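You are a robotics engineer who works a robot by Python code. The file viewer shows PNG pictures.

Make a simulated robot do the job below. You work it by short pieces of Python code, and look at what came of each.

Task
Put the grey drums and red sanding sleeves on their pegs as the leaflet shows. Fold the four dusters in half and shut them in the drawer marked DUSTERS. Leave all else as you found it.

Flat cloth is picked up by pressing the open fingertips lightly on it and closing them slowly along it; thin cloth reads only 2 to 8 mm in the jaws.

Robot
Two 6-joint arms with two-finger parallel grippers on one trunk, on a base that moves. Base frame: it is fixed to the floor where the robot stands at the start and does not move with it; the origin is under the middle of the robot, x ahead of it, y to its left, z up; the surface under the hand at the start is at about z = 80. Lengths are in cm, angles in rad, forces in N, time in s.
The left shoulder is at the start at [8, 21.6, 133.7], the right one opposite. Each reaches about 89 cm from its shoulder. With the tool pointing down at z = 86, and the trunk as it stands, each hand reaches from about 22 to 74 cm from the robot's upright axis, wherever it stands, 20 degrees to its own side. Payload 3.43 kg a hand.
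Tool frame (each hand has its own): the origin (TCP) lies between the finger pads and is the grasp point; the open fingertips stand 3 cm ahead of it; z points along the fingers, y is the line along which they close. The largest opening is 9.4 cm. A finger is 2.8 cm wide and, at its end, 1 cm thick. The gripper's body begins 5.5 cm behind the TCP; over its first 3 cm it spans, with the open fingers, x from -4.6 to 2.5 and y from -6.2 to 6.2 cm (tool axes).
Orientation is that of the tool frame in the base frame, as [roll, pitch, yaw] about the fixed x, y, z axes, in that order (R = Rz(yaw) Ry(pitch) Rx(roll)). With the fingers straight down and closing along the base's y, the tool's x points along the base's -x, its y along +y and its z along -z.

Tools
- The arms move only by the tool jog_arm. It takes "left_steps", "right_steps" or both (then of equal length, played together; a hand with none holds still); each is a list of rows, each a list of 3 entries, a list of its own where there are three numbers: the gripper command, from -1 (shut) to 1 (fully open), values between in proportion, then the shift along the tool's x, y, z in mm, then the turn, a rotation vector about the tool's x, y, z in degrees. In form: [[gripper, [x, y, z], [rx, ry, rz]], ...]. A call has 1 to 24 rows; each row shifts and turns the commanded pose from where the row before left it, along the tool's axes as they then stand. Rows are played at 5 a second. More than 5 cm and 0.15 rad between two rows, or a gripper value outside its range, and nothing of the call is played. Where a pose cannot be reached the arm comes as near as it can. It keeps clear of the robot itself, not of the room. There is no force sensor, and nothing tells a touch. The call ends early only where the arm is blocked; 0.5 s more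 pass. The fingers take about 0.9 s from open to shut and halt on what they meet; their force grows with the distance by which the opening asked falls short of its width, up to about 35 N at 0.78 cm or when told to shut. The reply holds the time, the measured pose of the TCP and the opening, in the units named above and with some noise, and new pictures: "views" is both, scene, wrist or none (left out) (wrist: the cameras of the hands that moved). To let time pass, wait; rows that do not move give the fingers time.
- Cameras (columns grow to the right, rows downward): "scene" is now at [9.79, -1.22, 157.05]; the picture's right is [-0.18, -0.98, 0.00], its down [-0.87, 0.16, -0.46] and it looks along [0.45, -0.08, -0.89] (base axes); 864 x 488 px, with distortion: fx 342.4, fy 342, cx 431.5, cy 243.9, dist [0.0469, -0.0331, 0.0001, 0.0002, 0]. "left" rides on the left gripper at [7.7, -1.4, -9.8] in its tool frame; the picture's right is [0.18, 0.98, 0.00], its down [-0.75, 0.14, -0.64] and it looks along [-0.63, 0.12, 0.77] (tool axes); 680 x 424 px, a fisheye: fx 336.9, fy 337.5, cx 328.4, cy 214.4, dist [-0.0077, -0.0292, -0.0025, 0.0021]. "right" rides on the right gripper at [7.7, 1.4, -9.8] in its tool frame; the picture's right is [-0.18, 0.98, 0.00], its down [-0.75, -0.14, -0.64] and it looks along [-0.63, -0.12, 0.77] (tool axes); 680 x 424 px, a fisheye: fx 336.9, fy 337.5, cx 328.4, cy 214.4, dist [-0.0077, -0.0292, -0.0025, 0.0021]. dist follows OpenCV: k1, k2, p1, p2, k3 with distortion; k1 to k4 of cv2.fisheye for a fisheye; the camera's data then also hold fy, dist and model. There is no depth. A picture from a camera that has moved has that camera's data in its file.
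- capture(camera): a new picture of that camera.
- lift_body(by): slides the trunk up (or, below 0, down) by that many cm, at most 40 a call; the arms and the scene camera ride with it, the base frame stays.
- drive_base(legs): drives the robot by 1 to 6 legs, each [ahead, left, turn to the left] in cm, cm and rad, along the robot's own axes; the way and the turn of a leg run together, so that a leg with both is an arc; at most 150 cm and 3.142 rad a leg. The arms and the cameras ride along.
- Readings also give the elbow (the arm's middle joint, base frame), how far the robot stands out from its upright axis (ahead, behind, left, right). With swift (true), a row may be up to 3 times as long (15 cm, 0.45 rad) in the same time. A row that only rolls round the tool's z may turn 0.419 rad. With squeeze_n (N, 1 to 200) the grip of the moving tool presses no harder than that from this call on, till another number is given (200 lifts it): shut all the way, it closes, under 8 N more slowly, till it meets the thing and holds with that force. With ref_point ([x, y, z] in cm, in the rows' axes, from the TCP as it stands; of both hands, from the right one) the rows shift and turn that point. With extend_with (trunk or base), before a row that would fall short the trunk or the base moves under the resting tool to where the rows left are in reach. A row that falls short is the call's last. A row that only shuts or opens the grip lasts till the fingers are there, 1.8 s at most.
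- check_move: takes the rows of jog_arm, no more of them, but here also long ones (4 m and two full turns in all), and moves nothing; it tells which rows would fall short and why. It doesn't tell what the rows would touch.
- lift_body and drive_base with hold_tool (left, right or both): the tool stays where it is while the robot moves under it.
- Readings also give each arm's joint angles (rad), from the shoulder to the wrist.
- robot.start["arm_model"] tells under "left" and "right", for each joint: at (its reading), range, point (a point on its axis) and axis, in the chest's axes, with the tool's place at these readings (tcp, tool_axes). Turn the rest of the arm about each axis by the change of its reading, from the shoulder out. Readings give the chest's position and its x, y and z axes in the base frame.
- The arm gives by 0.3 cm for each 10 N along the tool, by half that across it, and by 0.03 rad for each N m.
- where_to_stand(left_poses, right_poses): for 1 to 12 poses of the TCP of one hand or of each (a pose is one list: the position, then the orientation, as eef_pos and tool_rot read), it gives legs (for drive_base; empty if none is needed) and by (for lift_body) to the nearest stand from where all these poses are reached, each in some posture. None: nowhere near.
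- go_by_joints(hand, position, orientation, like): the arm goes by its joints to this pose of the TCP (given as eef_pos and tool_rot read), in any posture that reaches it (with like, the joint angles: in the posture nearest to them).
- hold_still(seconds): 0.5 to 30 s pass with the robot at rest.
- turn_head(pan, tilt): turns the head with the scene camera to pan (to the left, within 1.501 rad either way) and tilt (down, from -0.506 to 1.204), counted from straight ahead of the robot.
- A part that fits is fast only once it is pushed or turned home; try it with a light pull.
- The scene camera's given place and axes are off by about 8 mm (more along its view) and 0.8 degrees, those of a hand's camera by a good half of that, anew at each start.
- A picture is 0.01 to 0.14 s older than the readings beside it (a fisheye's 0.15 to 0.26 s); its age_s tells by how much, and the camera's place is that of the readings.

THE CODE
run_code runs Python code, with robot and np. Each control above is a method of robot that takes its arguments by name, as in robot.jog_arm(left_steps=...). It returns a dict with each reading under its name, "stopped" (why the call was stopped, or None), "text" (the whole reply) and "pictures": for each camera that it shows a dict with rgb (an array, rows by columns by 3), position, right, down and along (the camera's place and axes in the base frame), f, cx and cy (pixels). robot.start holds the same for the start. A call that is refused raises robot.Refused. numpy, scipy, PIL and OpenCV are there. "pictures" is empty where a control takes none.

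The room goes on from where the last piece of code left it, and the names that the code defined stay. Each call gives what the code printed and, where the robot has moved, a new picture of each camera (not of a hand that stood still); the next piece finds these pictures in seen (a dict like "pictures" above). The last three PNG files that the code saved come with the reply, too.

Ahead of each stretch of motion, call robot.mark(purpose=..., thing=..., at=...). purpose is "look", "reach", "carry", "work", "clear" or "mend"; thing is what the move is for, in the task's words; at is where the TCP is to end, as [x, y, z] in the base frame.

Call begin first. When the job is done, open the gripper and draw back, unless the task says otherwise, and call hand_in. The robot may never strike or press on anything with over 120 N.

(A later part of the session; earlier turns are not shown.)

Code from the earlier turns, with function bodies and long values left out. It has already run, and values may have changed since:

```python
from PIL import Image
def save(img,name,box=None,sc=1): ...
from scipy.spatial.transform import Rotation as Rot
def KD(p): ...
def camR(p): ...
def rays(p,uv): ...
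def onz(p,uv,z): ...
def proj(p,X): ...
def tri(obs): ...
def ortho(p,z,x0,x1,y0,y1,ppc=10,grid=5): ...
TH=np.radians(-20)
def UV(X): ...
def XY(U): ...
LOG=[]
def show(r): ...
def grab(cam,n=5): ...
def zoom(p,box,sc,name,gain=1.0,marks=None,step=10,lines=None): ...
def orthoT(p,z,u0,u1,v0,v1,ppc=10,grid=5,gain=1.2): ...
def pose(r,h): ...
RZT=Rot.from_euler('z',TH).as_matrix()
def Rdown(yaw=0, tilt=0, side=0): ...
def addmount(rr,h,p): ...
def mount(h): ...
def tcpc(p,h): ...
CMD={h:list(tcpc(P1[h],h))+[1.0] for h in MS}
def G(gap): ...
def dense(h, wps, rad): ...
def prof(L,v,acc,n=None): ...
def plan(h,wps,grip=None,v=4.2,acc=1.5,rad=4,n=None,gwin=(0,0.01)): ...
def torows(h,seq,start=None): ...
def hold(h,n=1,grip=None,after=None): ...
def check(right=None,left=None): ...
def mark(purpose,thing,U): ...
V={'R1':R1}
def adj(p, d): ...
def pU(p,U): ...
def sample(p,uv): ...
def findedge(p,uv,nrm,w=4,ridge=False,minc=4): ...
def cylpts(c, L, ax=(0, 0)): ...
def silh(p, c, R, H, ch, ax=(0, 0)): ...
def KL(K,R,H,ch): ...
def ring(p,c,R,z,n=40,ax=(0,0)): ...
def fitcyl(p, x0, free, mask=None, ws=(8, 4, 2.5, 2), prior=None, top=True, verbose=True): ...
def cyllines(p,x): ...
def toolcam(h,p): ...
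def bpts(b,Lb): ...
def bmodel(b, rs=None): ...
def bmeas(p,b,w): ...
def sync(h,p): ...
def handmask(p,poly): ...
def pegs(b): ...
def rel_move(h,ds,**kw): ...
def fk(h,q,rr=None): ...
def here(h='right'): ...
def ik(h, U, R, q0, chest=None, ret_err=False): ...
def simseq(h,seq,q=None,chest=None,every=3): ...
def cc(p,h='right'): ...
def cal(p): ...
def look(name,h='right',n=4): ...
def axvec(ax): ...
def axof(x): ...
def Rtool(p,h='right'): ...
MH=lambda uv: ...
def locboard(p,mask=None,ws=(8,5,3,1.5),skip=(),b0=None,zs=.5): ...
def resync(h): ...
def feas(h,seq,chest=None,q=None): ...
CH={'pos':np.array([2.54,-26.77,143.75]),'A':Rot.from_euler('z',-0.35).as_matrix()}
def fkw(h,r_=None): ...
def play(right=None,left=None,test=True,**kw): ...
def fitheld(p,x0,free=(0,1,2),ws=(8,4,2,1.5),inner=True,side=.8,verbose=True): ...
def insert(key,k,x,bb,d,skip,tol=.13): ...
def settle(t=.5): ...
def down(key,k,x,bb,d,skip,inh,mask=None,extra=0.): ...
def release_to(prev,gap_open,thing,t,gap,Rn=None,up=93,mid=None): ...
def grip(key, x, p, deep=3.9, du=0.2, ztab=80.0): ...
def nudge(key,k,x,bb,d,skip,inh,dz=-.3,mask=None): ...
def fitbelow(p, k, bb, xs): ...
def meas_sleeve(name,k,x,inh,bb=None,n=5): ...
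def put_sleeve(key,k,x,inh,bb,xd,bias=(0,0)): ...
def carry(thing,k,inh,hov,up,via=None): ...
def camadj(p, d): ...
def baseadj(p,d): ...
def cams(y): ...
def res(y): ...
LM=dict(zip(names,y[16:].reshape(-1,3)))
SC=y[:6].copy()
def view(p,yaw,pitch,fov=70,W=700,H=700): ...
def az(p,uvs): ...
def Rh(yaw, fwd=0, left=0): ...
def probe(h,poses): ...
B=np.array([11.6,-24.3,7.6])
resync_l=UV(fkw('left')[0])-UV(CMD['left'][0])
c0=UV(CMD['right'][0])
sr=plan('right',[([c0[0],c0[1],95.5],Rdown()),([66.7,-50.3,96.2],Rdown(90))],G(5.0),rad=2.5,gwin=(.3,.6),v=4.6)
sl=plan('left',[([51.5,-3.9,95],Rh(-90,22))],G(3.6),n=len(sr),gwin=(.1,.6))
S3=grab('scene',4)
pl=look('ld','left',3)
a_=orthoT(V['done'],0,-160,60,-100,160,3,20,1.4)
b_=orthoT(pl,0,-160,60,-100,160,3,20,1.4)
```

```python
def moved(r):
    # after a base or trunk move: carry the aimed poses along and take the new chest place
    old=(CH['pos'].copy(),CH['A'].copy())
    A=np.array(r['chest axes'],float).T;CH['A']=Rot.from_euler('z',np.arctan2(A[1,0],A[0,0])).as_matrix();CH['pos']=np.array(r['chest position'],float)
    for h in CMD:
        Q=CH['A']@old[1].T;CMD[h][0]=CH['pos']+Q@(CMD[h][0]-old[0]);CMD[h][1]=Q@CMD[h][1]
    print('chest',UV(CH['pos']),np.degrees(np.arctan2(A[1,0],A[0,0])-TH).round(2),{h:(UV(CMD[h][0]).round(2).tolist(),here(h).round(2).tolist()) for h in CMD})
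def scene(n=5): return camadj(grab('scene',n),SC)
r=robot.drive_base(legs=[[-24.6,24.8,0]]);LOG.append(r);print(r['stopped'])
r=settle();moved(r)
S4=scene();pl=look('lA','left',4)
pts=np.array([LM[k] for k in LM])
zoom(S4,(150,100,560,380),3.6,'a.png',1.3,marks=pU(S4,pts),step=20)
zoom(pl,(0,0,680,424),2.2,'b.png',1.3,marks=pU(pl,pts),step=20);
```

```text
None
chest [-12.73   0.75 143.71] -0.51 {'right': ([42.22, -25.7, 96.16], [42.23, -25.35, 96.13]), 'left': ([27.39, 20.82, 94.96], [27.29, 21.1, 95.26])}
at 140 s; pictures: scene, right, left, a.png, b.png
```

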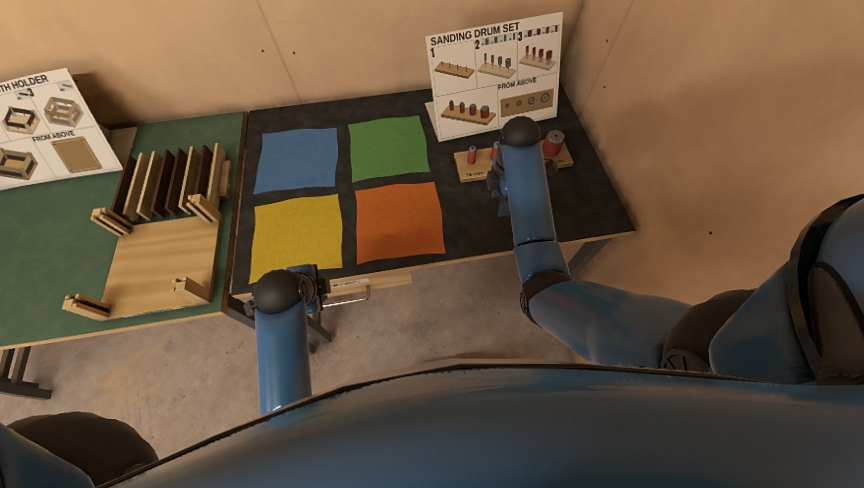

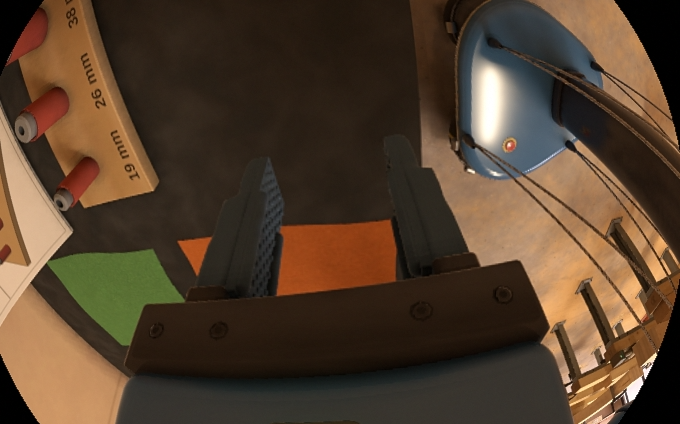

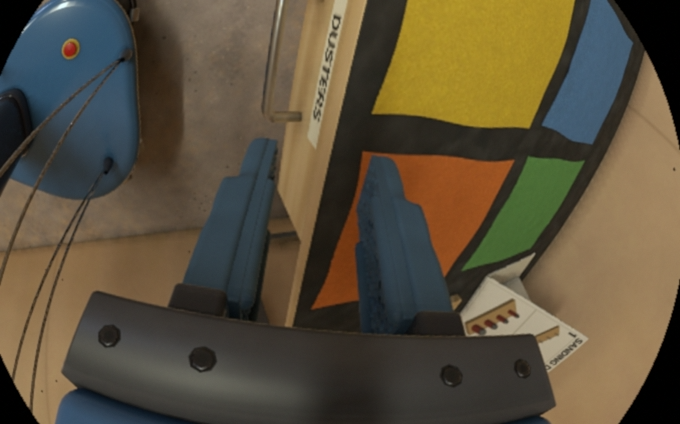

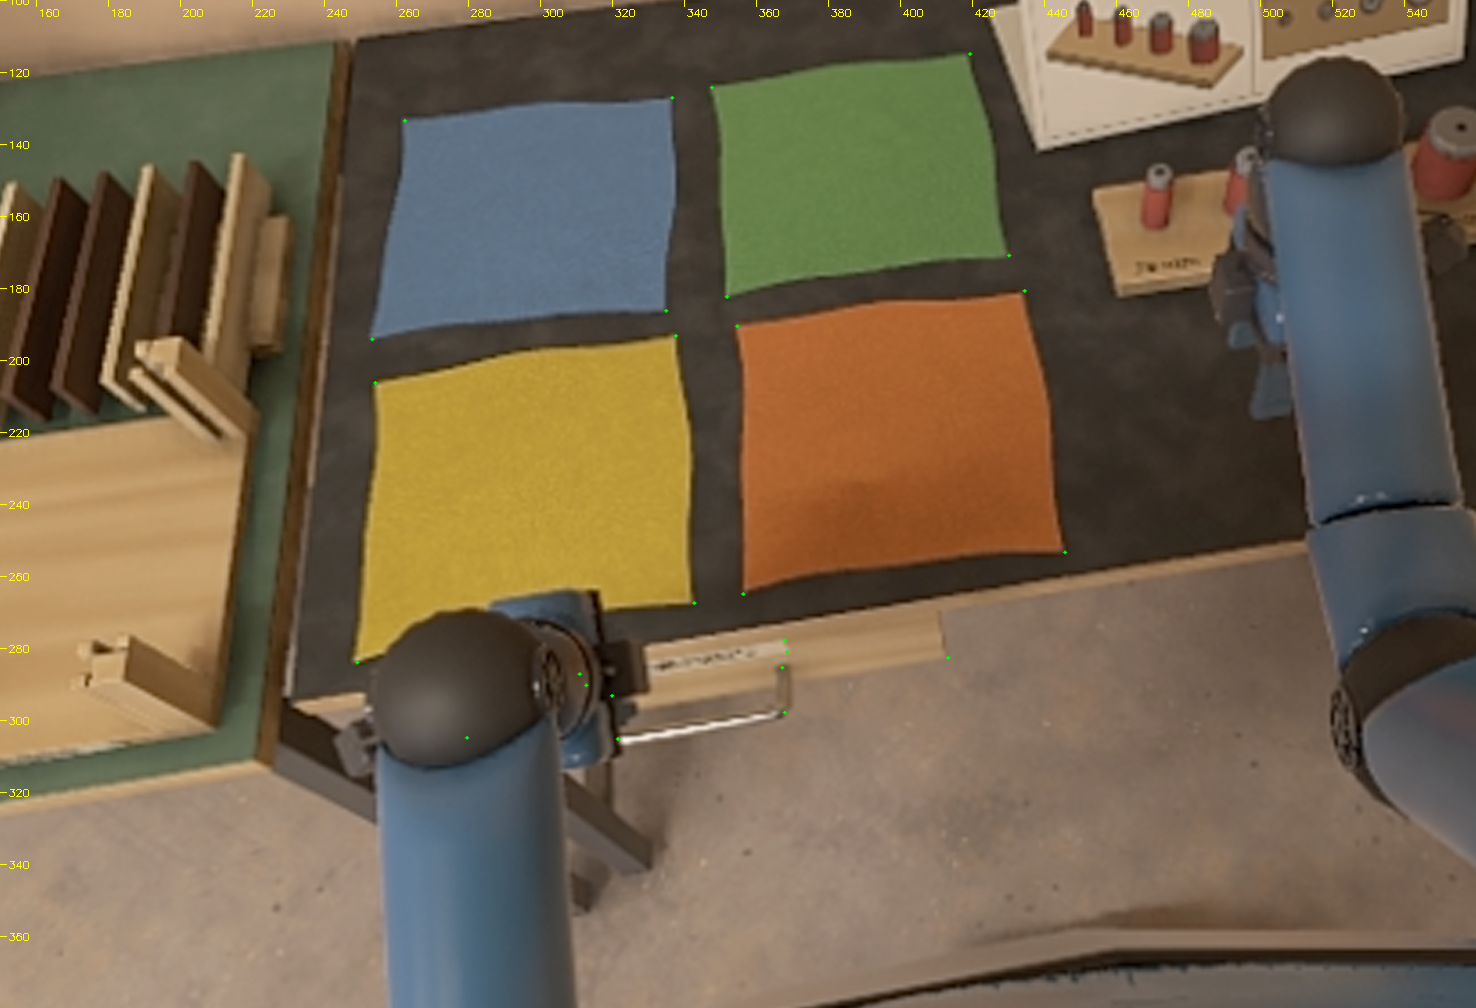

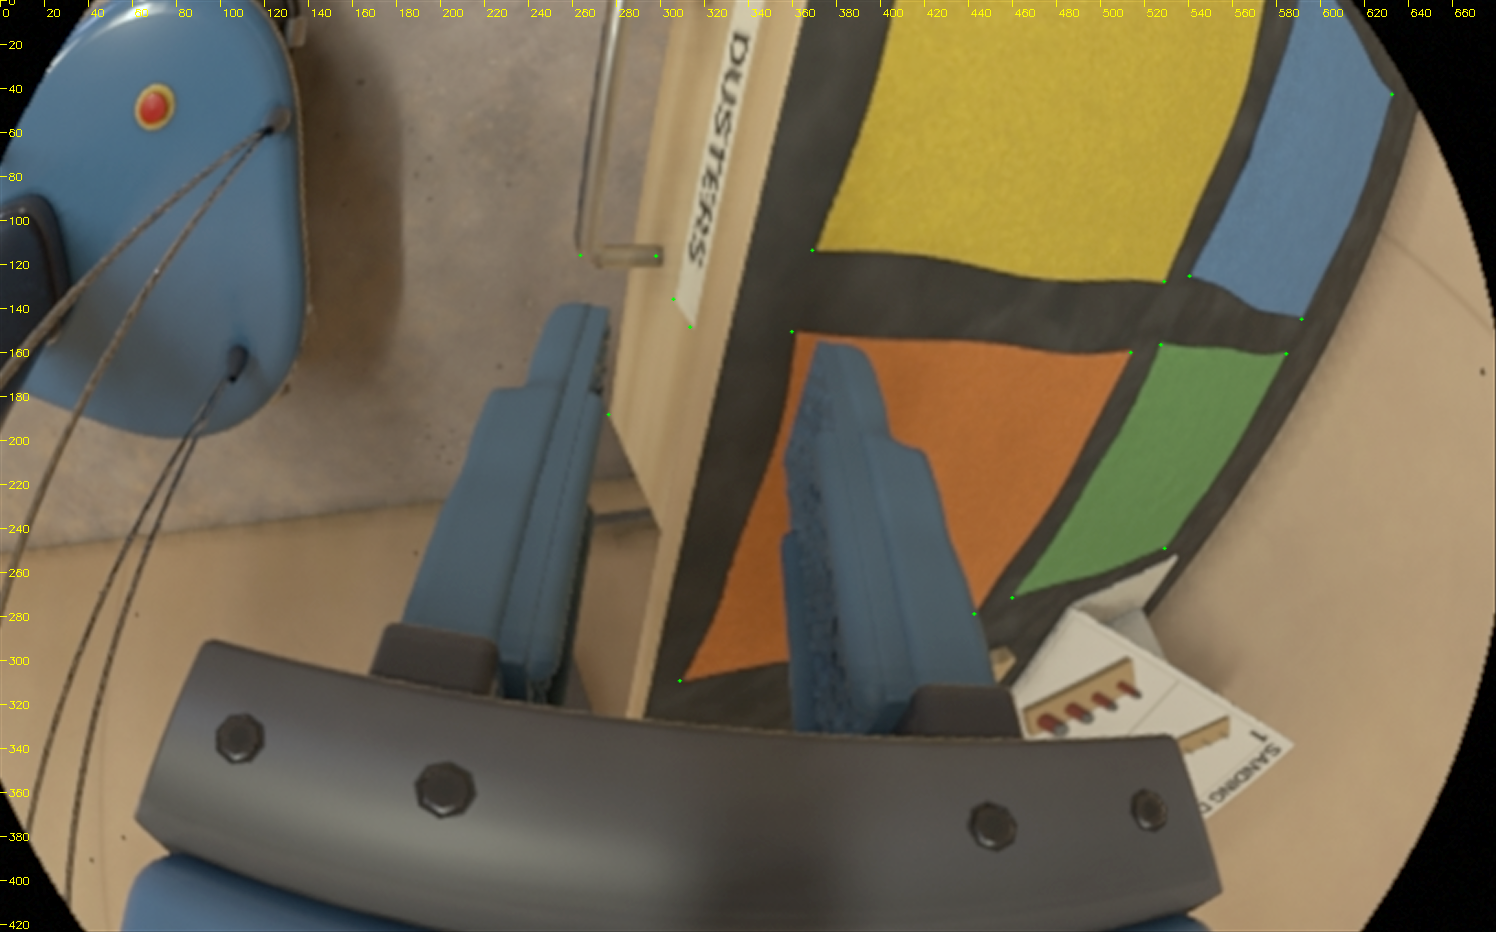

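```python
pr=look('rA','right',4);B=UV(CH['pos'])*[1,1,0]
for o_ in([(pr,(470,141)),(pl,(125,56))],[(pr,(494,43)),(pl,(108,163))]):
    X,e=tri(o_);print(UV(X)-B,e)
An=tri([(pr,(470,141)),(pl,(125,56))])[0]
def rope(ur,ul):
    n1=np.cross(An-pr['position'],rays(pr,[ur])[0]);n2=np.cross(An-pl['position'],rays(pl,[ul])[0]);d=np.cross(n1,n2);d/=d[2]
    return [(UV(An+d*(z-An[2]))-B).round(1).tolist() for z in(66,77,100)]
print(rope((640,325),(2,268)));print(rope((660,280),(2,172)))
zoom(pr,(430,0,680,360),3,'a.png',1.3,step=20)
Rhd=Rh(-90.7,22);zt=RZT.T@Rhd[:,2]
bar=np.array([31.85,20.4,70.8]);gp=bar-1.0*zt;pre=gp-5.5*zt;print(gp,pre)
probe('left',[(pre,Rhd),(gp,Rhd),(gp-[12,0,0],Rhd),(gp-[20,0,0],Rhd),(gp-[26,0,0],Rhd)])
simseq('left',[[XY(gp-[k,0,0]),Rhd,0] for k in range(0,28,3)],every=1);
```

```text
[22.74 10.65 30.23] [[-0.3, 0.1], [-0.4, 0.2]]
[ 15.31 -15.89  29.06] [[-0.4, 0.1], [-0.3, 0.2]]
[[17.6, 8.2, 66.0], [16.0, 7.4, 77.0], [12.7, 5.9, 100.0]]
[[9.7, 8.5, 66.0], [5.7, 7.8, 77.0], [-2.6, 6.5, 100.0]]
[31.48 20.4  71.73] [29.42 20.4  76.83]
every row is in reach
0 [31.5 20.4 71.7] [-0.06 -0.07  0.    1.21 -0.04 -0.76 -1.5 ] err 0.00 dq 0.97
1 [28.5 20.4 71.7] [-0.06 -0.16  0.    1.29 -0.04 -0.76 -1.49] err 0.00 dq 0.08
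2 [25.5 20.4 71.7] [-0.07 -0.23  0.    1.36 -0.05 -0.75 -1.47] err 0.00 dq 0.08
3 [22.5 20.4 71.7] [-0.09 -0.31  0.    1.42 -0.05 -0.73 -1.45] err 0.00 dq 0.08
4 [19.5 20.4 71.7] [-0.1  -0.38  0.    1.47 -0.07 -0.71 -1.43] err 0.00 dq 0.07
5 [16.5 20.4 71.7] [-0.13 -0.45  0.    1.51 -0.08 -0.68 -1.39] err 0.00 dq 0.07
6 [13.5 20.4 71.7] [-0.17 -0.52  0.    1.54 -0.11 -0.65 -1.33] err 0.00 dq 0.07
7 [10.5 20.4 71.7] [-0.24 -0.58  0.    1.56 -0.16 -0.61 -1.22] err 0.00 dq 0.11
8 [ 7.5 20.4 71.7] [-0.4  -0.64  0.    1.58 -0.27 -0.6  -0.98] err 0.00 dq 0.24
9 [ 4.5 20.4 71.7] [-0.97 -0.69  0.    1.59 -0.48 -0.73 -0.27] err 0.00 dq 0.70
at 140 s; pictures: scene, a.png
```

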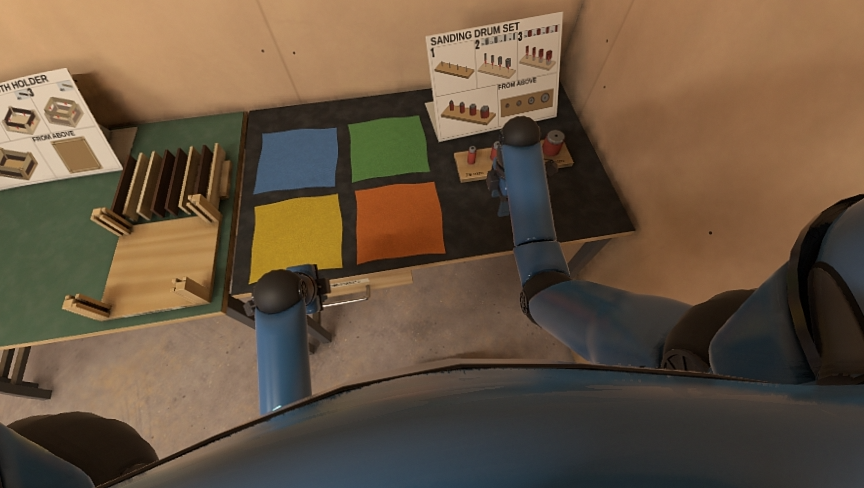

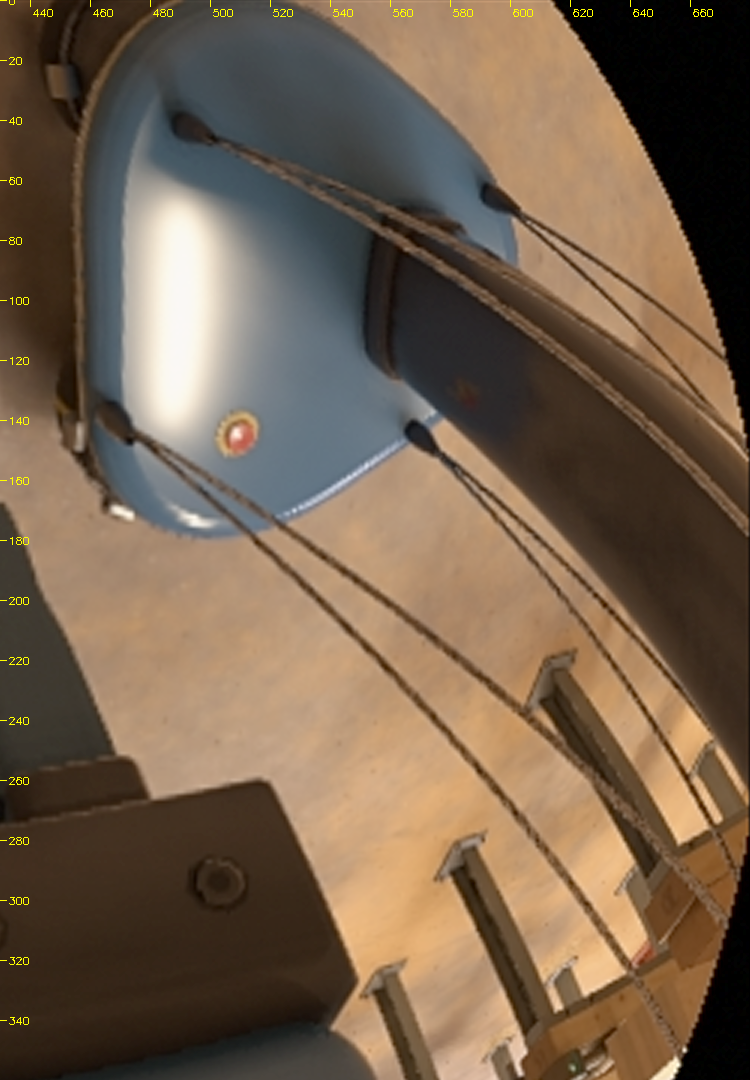

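```python
BI={h:here(h)-UV(CMD[h][0]) for h in CMD};print(BI)
BI={'left':np.array([-.05,.3,.15]),'right':np.array([-.03,.28,.03])}
Rhd=Rh(-90.7,18);zt=RZT.T@Rhd[:,2]
bar=np.array([31.8,21.8,70.8]);gp=bar-.5*zt-BI['left'];pre=gp-5.3*zt
mark('reach','drawer marked DUSTERS',gp)
sl=plan('left',[(gp-9*zt,Rhd),(pre,Rhd)],G(3.1),rad=3)
r=play(left=sl+hold('left',1,None,sl));print(here('left'))
pl=look('hb','left',4)
bl=[pU(pl,[[31.62+.3*t+du,13.74+13.3*t,70.8] for t in np.linspace(0,1,20)]) for du in(-.55,.55)]
zoom(pl,(120,0,520,330),3.6,'b.png',1.3,marks=pU(pl,pts),step=20,lines=bl);
```

```text
{'right': array([ 0.  ,  0.34, -0.03]), 'left': array([-0.1 ,  0.28,  0.3 ])}
t=141.7 left at [29.72 21.71 76.46] cmd [30.06 21.5  76.17] rot err [-0.03  0.04  0.51] gap 3.1 q [-0.009, -0.157, 0.0, 1.478, -0.007, -1.007, -1.555]
[29.73 21.76 76.47]
at 142 s; pictures: scene, left, b.png
```

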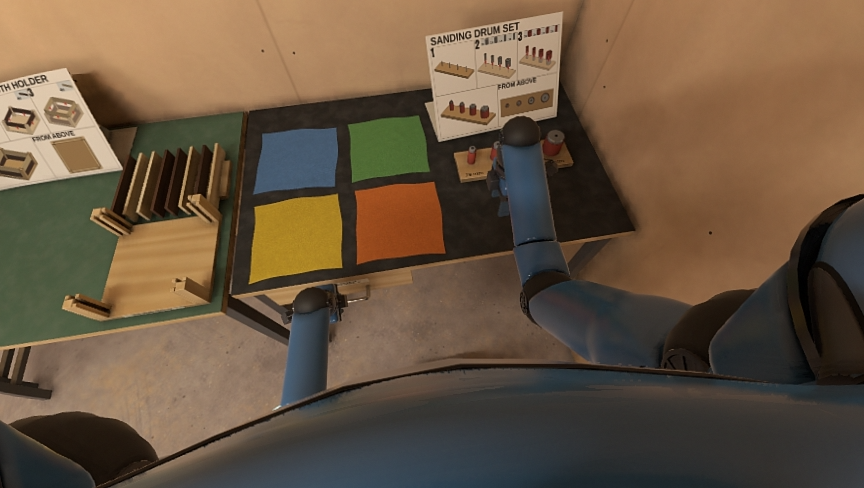

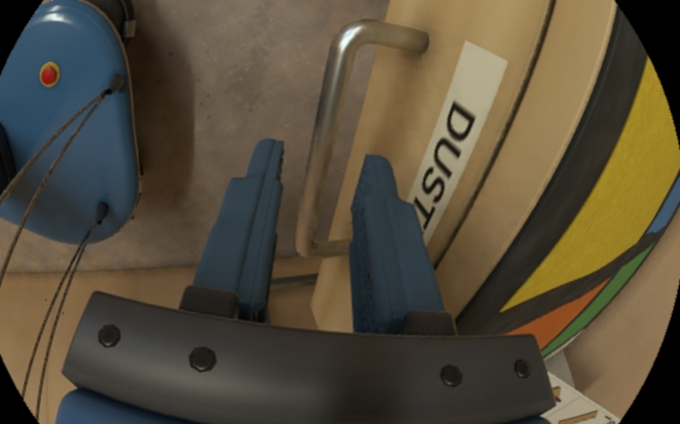

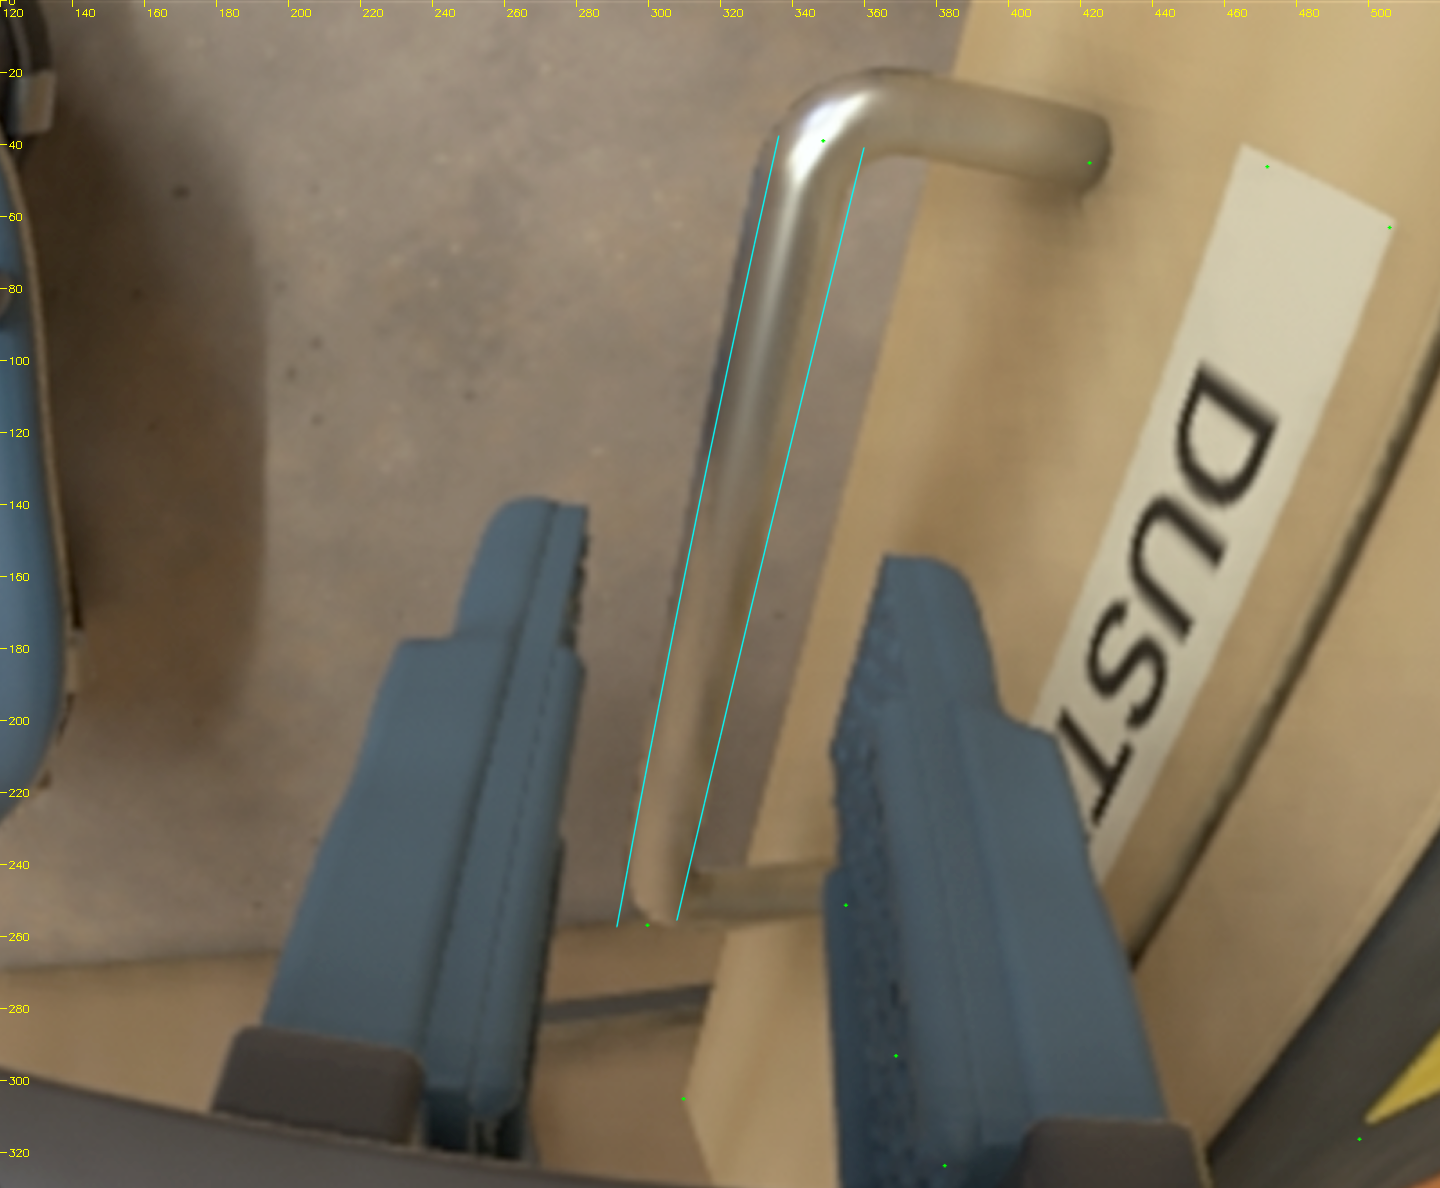

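```python
sl=plan('left',[(gp,None)],v=2)
r=play(left=sl+hold('left',2,-1,sl));print(here('left'))
assert .6<r['left_finger_gap']<2
DAX=np.array([-1,.012,0])
mark('work','drawer marked DUSTERS',gp+23*DAX)
sl=plan('left',[(gp+17*DAX,None)],v=2.0,acc=.5)
r=play(left=sl);print(here('left'))
S5=scene();zoom(S5,(220,240,470,390),6,'a.png',1.5,step=20);
```

```text
t=143.9 left at [31.46 21.71 71.39] cmd [31.7  21.5  71.13] rot err [-0.07 -0.06  0.39] gap 1.19 q [-0.007, -0.04, 0.0, 1.187, -0.007, -0.827, -1.555]
[31.68 21.78 71.52]
t=146.8 left at [14.86 21.9  71.41] cmd [14.7  21.7  71.13] rot err [-0.13 -0.71  0.33] gap 1.19 q [-0.017, -0.464, 0.0, 1.524, -0.016, -0.733, -1.539]
[15.13 21.96 71.54]
at 147 s; pictures: scene, left, a.png
```

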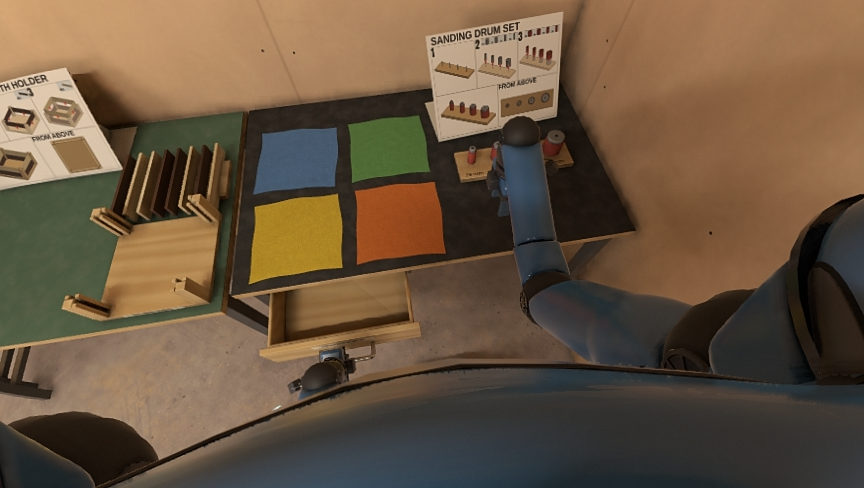

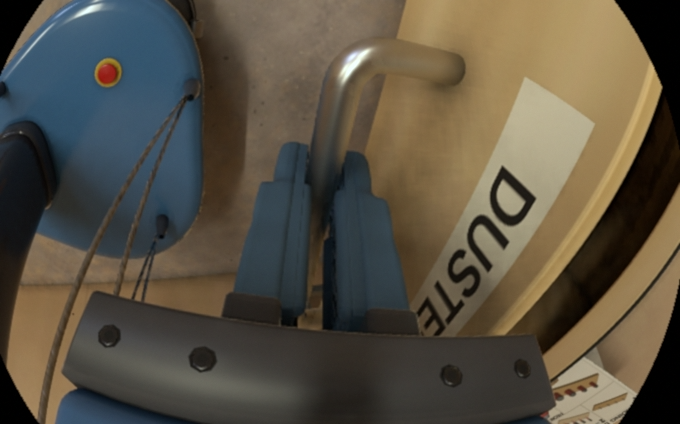

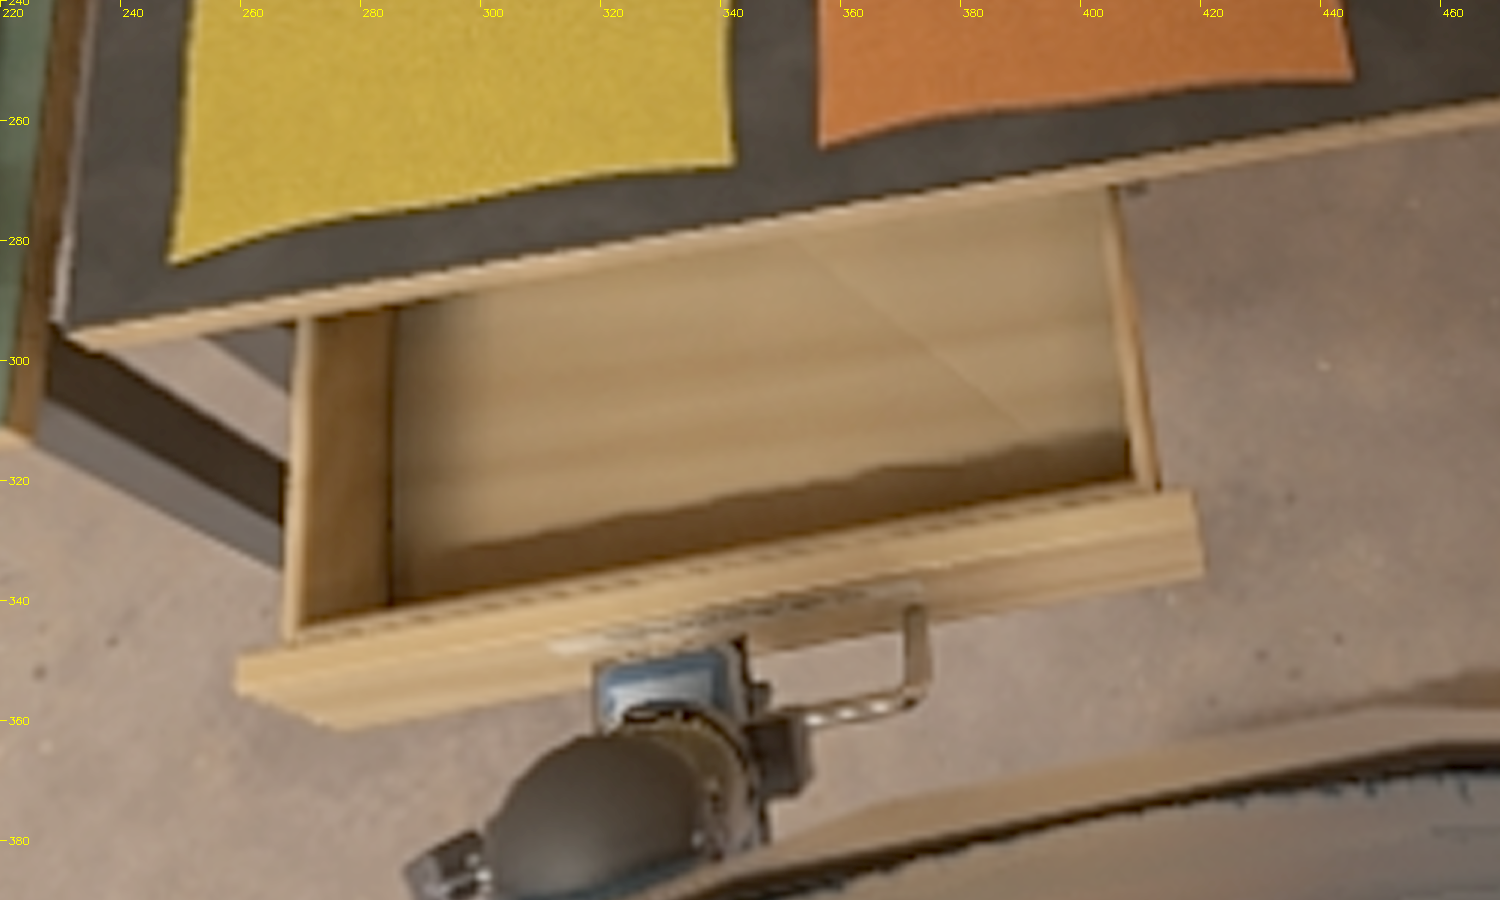

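```python
Z=lambda L:[(220+a/6,240+b/6) for a,b in L]
print('panel',UV(onz(S5,Z([(236,680),(238,657),(1195,515),(1192,490)]),77.3)))
for z in(75,76,77):print(z,'walls',UV(onz(S5,Z([(313,320),(302,622),(300,320),(1103,190),(1132,480),(1118,190)]),z))[:,:2].round(1).tolist())
for z in(66.5,67.5,68.5):print(z,'floor',UV(onz(S5,Z([(395,310),(390,605)]),z))[:,:2].round(1).tolist())
for k in(20,23):
    sl=plan('left',[(gp+k*DAX,None)],v=.6,acc=.3);r=play(left=sl);e=here('left')-UV(CMD['left'][0]);print(e)
    if e[0]>.8 or r['left_finger_gap']>1.4: break
```

```text
panel [[19.92 40.95 77.3 ]
 [20.86 40.91 77.3 ]
 [19.2   0.39 77.3 ]
 [20.3   0.34 77.3 ]]
75 walls [[36.5, 39.3], [22.5, 39.3], [36.6, 39.9], [36.1, 2.2], [21.9, 2.9], [35.9, 1.5]]
76 walls [[36.0, 38.9], [22.2, 38.9], [36.1, 39.5], [35.6, 2.2], [21.6, 2.9], [35.5, 1.5]]
77 walls [[35.6, 38.5], [21.9, 38.5], [35.7, 39.0], [35.2, 2.1], [21.3, 2.9], [35.1, 1.5]]
66.5 floor [[39.9, 38.9], [24.9, 38.9]]
67.5 floor [[39.5, 38.5], [24.6, 38.5]]
68.5 floor [[39.0, 38.1], [24.3, 38.1]]
t=148.7 left at [12.01 22.02 71.36] cmd [11.7  21.74 71.13] rot err [-0.11 -0.66  0.33] gap 1.19 q [-0.021, -0.531, 0.0, 1.553, -0.019, -0.696, -1.532]
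[0.43 0.26 0.38]
t=150.2 left at [ 8.88 22.08 71.33] cmd [ 8.7  21.78 71.13] rot err [-0.06 -0.68  0.39] gap 1.19 q [-0.042, -0.597, 0.0, 1.576, -0.035, -0.656, -1.503]
[0.36 0.22 0.37]
at 150 s; pictures: scene, left
```

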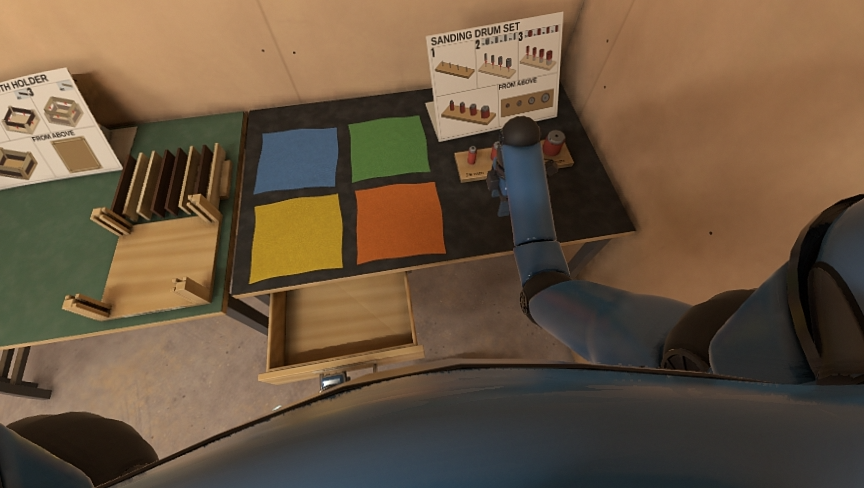

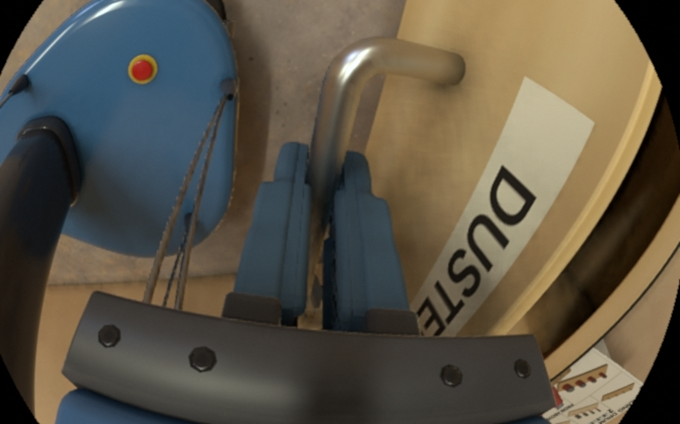

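```python
pc=look('hc','left',3);ph=V['hb']
obs=[(pr,(470,141)),(V['lA'],(125,56)),(ph,(116,83)),(pc,(229,92))]
An,e=tri(obs);print(UV(An)-B,e)
def ropeN(L):
    N=np.array([np.cross(An-p_['position'],rays(p_,[uv])[0]) for p_,uv in L]);N/=np.linalg.norm(N,axis=1,keepdims=True)
    d=np.linalg.svd(N)[2][-1];print(N@d);d/=d[2];return [(UV(An+d*(z-An[2]))-B).round(1).tolist() for z in(66,71,77)]
print(ropeN([(pr,(640,325)),(V['lA'],(2,268)),(ph,(2,296)),(pc,(179,308))]))
print(ropeN([(pr,(660,280)),(V['lA'],(2,172)),(ph,(2,203)),(pc,(149,302))]))
zoom(pc,(0,0,340,330),3,'a.png',1.5,step=20)
def reachmargin(h,U,R,chest):
    q0=[0,.3,0,1.2,0,-1.5,-1.5 if h=='left' else -1.5];q,e=ik(h,U,R,q0,chest);return q.round(2).tolist(),round(e,2)
for ch in([-10,16.5,130,-.5],):
    for nm,h,U,R in(('orL','left',[50.7,9.9,83],Rh(-90)),('orR','right',[50,-7.1,83],Rh(90)),('yeL','left',[50.7,39.2,83],Rh(-90)),('yeR','right',[50.8,22.2,83],Rh(90)),
        ('upR','right',[45,-2,94],Rh(90,20)),('up2L','left',[31,29,92],Rh(-90,20)),('up2R','right',[31,12,92],Rh(90,20)),('layL','left',[22,29,70.5],Rh(-90,18)),('layR','right',[22,12,70.5],Rh(90,18)),
        ('farL','left',[67.5,31,83.2],Rh(0,45)),('farR','right',[67.5,1.2,83.2],Rh(0,45))):
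        print(nm,reachmargin(h,U,R,ch))
```

```text
[22.63 10.77 29.61] [[-0.8, -0.7], [-0.4, -1.0], [-3.0, 2.6], [2.9, -1.6]]
[ 0.02 -0.01 -0.03  0.04]
[[16.7, 7.8, 66.0], [15.9, 7.4, 71.0], [14.9, 7.0, 77.0]]
[ 0.02 -0.02 -0.01  0.03]
[[11.3, 8.4, 66.0], [9.7, 8.1, 71.0], [7.9, 7.7, 77.0]]
orL ([-0.48, 0.76, 0.0, 0.84, 0.0, -1.6, -1.08], np.float64(0.0))
orR ([0.03, 0.49, 0.0, 1.31, 0.0, -1.8, -1.61], np.float64(0.0))
yeL ([0.03, 0.5, 0.0, 1.29, 0.0, -1.79, -1.59], np.float64(0.0))
yeR ([-0.48, 0.76, 0.0, 0.83, 0.0, -1.59, -1.09], np.float64(0.0))
upR ([-0.09, 0.27, 0.0, 1.98, -0.03, -1.9, -1.51], np.float64(0.0))
up2L ([-0.33, -0.09, 0.0, 2.36, -0.12, -1.94, -1.3], np.float64(0.0))
up2R ([-0.59, 0.02, 0.0, 2.24, -0.2, -1.96, -1.1], np.float64(0.0))
layL ([-0.47, -0.43, 0.0, 1.94, -0.15, -1.23, -1.06], np.float64(0.0))
layR ([-0.77, -0.3, 0.0, 1.85, -0.22, -1.33, -0.78], np.float64(0.0))
farL ([-0.12, 0.6, 0.0, 0.94, -0.13, -0.77, 0.18], np.float64(0.0))
farR ([-0.12, 0.61, 0.0, 0.92, -0.12, -0.75, 0.17], np.float64(0.0))
at 150 s; pictures: a.png
```

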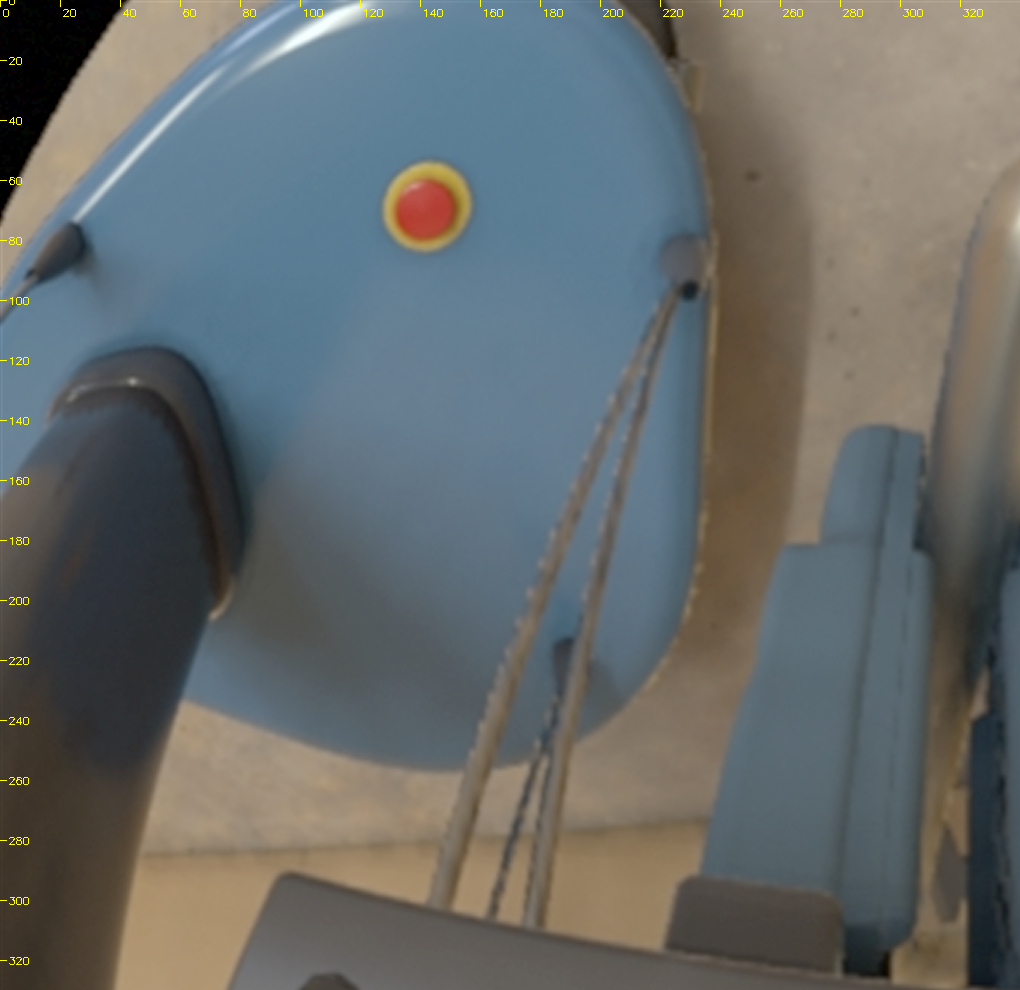

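```python
def line(cs,half=8.5):
    NL,NR,FL,FR=[np.array(c[:2]) for c in cs];l=(NL+FL)/2;r_=(NR+FR)/2;m=(l+r_)/2;d=(l-r_)/np.linalg.norm(l-r_)
    return m,d,np.degrees(np.arctan2(-d[0],d[1]))
m,d,ya=line([LM['o'+k] for k in('NL','NR','FL','FR')]);print(m,d,ya)
B=UV(CH['pos']);BB=np.array([-10,16.5,131.0]);sh_=BB-B;print(sh_)
tl=np.r_[m+8.5*d,86]-sh_-BI['left'];tr=np.r_[m-8.5*d,86]-sh_-BI['right']
c0=UV(CMD['left'][0])
mark('clear','drawer marked DUSTERS',c0-9*zt)
s0=hold('left',1,G(3.1))
sv=list(CMD['left']);CMD['left'][2]=G(3.1)
sl=plan('left',[(c0-[1.2,0,-11],Rhd),([25,17,95],Rh(-90,14)),(tl,Rh(-90+ya))],G(5.0),rad=[4,8],v=4.8,gwin=(.3,.6));CMD['left']=sv
sr=hold('right',len(sl)-8)+plan('right',[(tr,Rh(90+ya))],n=8)
print(len(sl),feas('left',sl),feas('right',sr));print(robot.check_move(right_steps=torows('right',sr),left_steps=torows('left',sl))['text'])
```

```text
[50.38  1.38] [0.04 1.  ] -2.35588578024252
[  2.73  15.75 -12.71]
17 [] []
every row is in reach
at 150 s; pictures: scene
```

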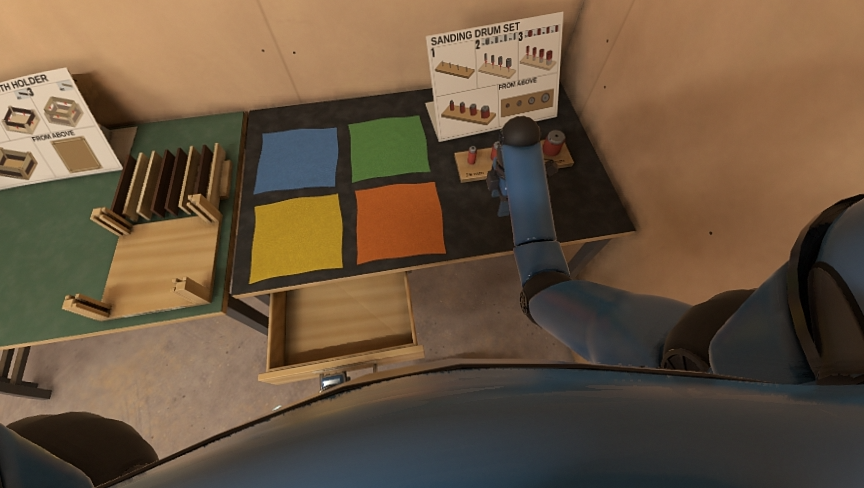

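```python
play(left=s0,quiet=True)
mark('reach','orange duster',np.r_[m+8.5*d,83])
sl=plan('left',[(c0-10*zt,Rhd),([25,18,95],Rh(-90,14)),(tl,Rh(-90+ya))],G(5.0),rad=[4,8],v=4.8,gwin=(.3,.6))
sr=hold('right',len(sl)-8)+plan('right',[(tr,Rh(90+ya))],n=8)
r=play(sr,sl)
hd=np.arctan2(CH['A'][1,0],CH['A'][0,0])-TH
leg=Rot.from_euler('z',-hd).apply([sh_[0],sh_[1],0])
r=robot.drive_base(legs=[[float(leg[0]),float(leg[1]),0]]);LOG.append(r);print(r['stopped'],r['time_s'])
r=robot.lift_body(by=-12.5);LOG.append(r);print(r['stopped'],r['time_s'])
r=settle();moved(r)
S6=scene();pl=look('oL','left');pr=look('oR','right')
zoom(S6,(200,100,620,380),3.6,'a.png',1.3,marks=pU(S6,pts),step=20)
a_=orthoT(pl,80.2,33,68,-16,20,20,2);b_=orthoT(pr,80.2,33,68,-16,20,20,2);Image.fromarray(np.hstack([a_,b_])).save('b.png')
```

```text
t=155.1 right at [ 47.2  -22.91  98.48] cmd [ 47.34 -23.14  98.68] rot err [0.03 0.52 0.11] gap 4.98 q [0.028, 0.51, 0.0, 1.34, -0.003, -1.857, -1.569]
t=155.1 left at [48.14 -5.83 99.16] cmd [48.05 -6.18 98.56] rot err [-0.16 -0.09  0.37] gap 5.0 q [-0.48, 0.763, 0.0, 0.911, 0.0, -1.674, -1.117]
None 157.1
None 159.2
chest [ -9.87  16.83 131.22] -0.81 {'right': ([50.06, -7.38, 86.19], [50.19, -7.06, 86.16]), 'left': ([50.87, 9.58, 86.07], [51.12, 10.08, 86.75])}
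at 160 s; pictures: scene, right, left, a.png, b.png
```

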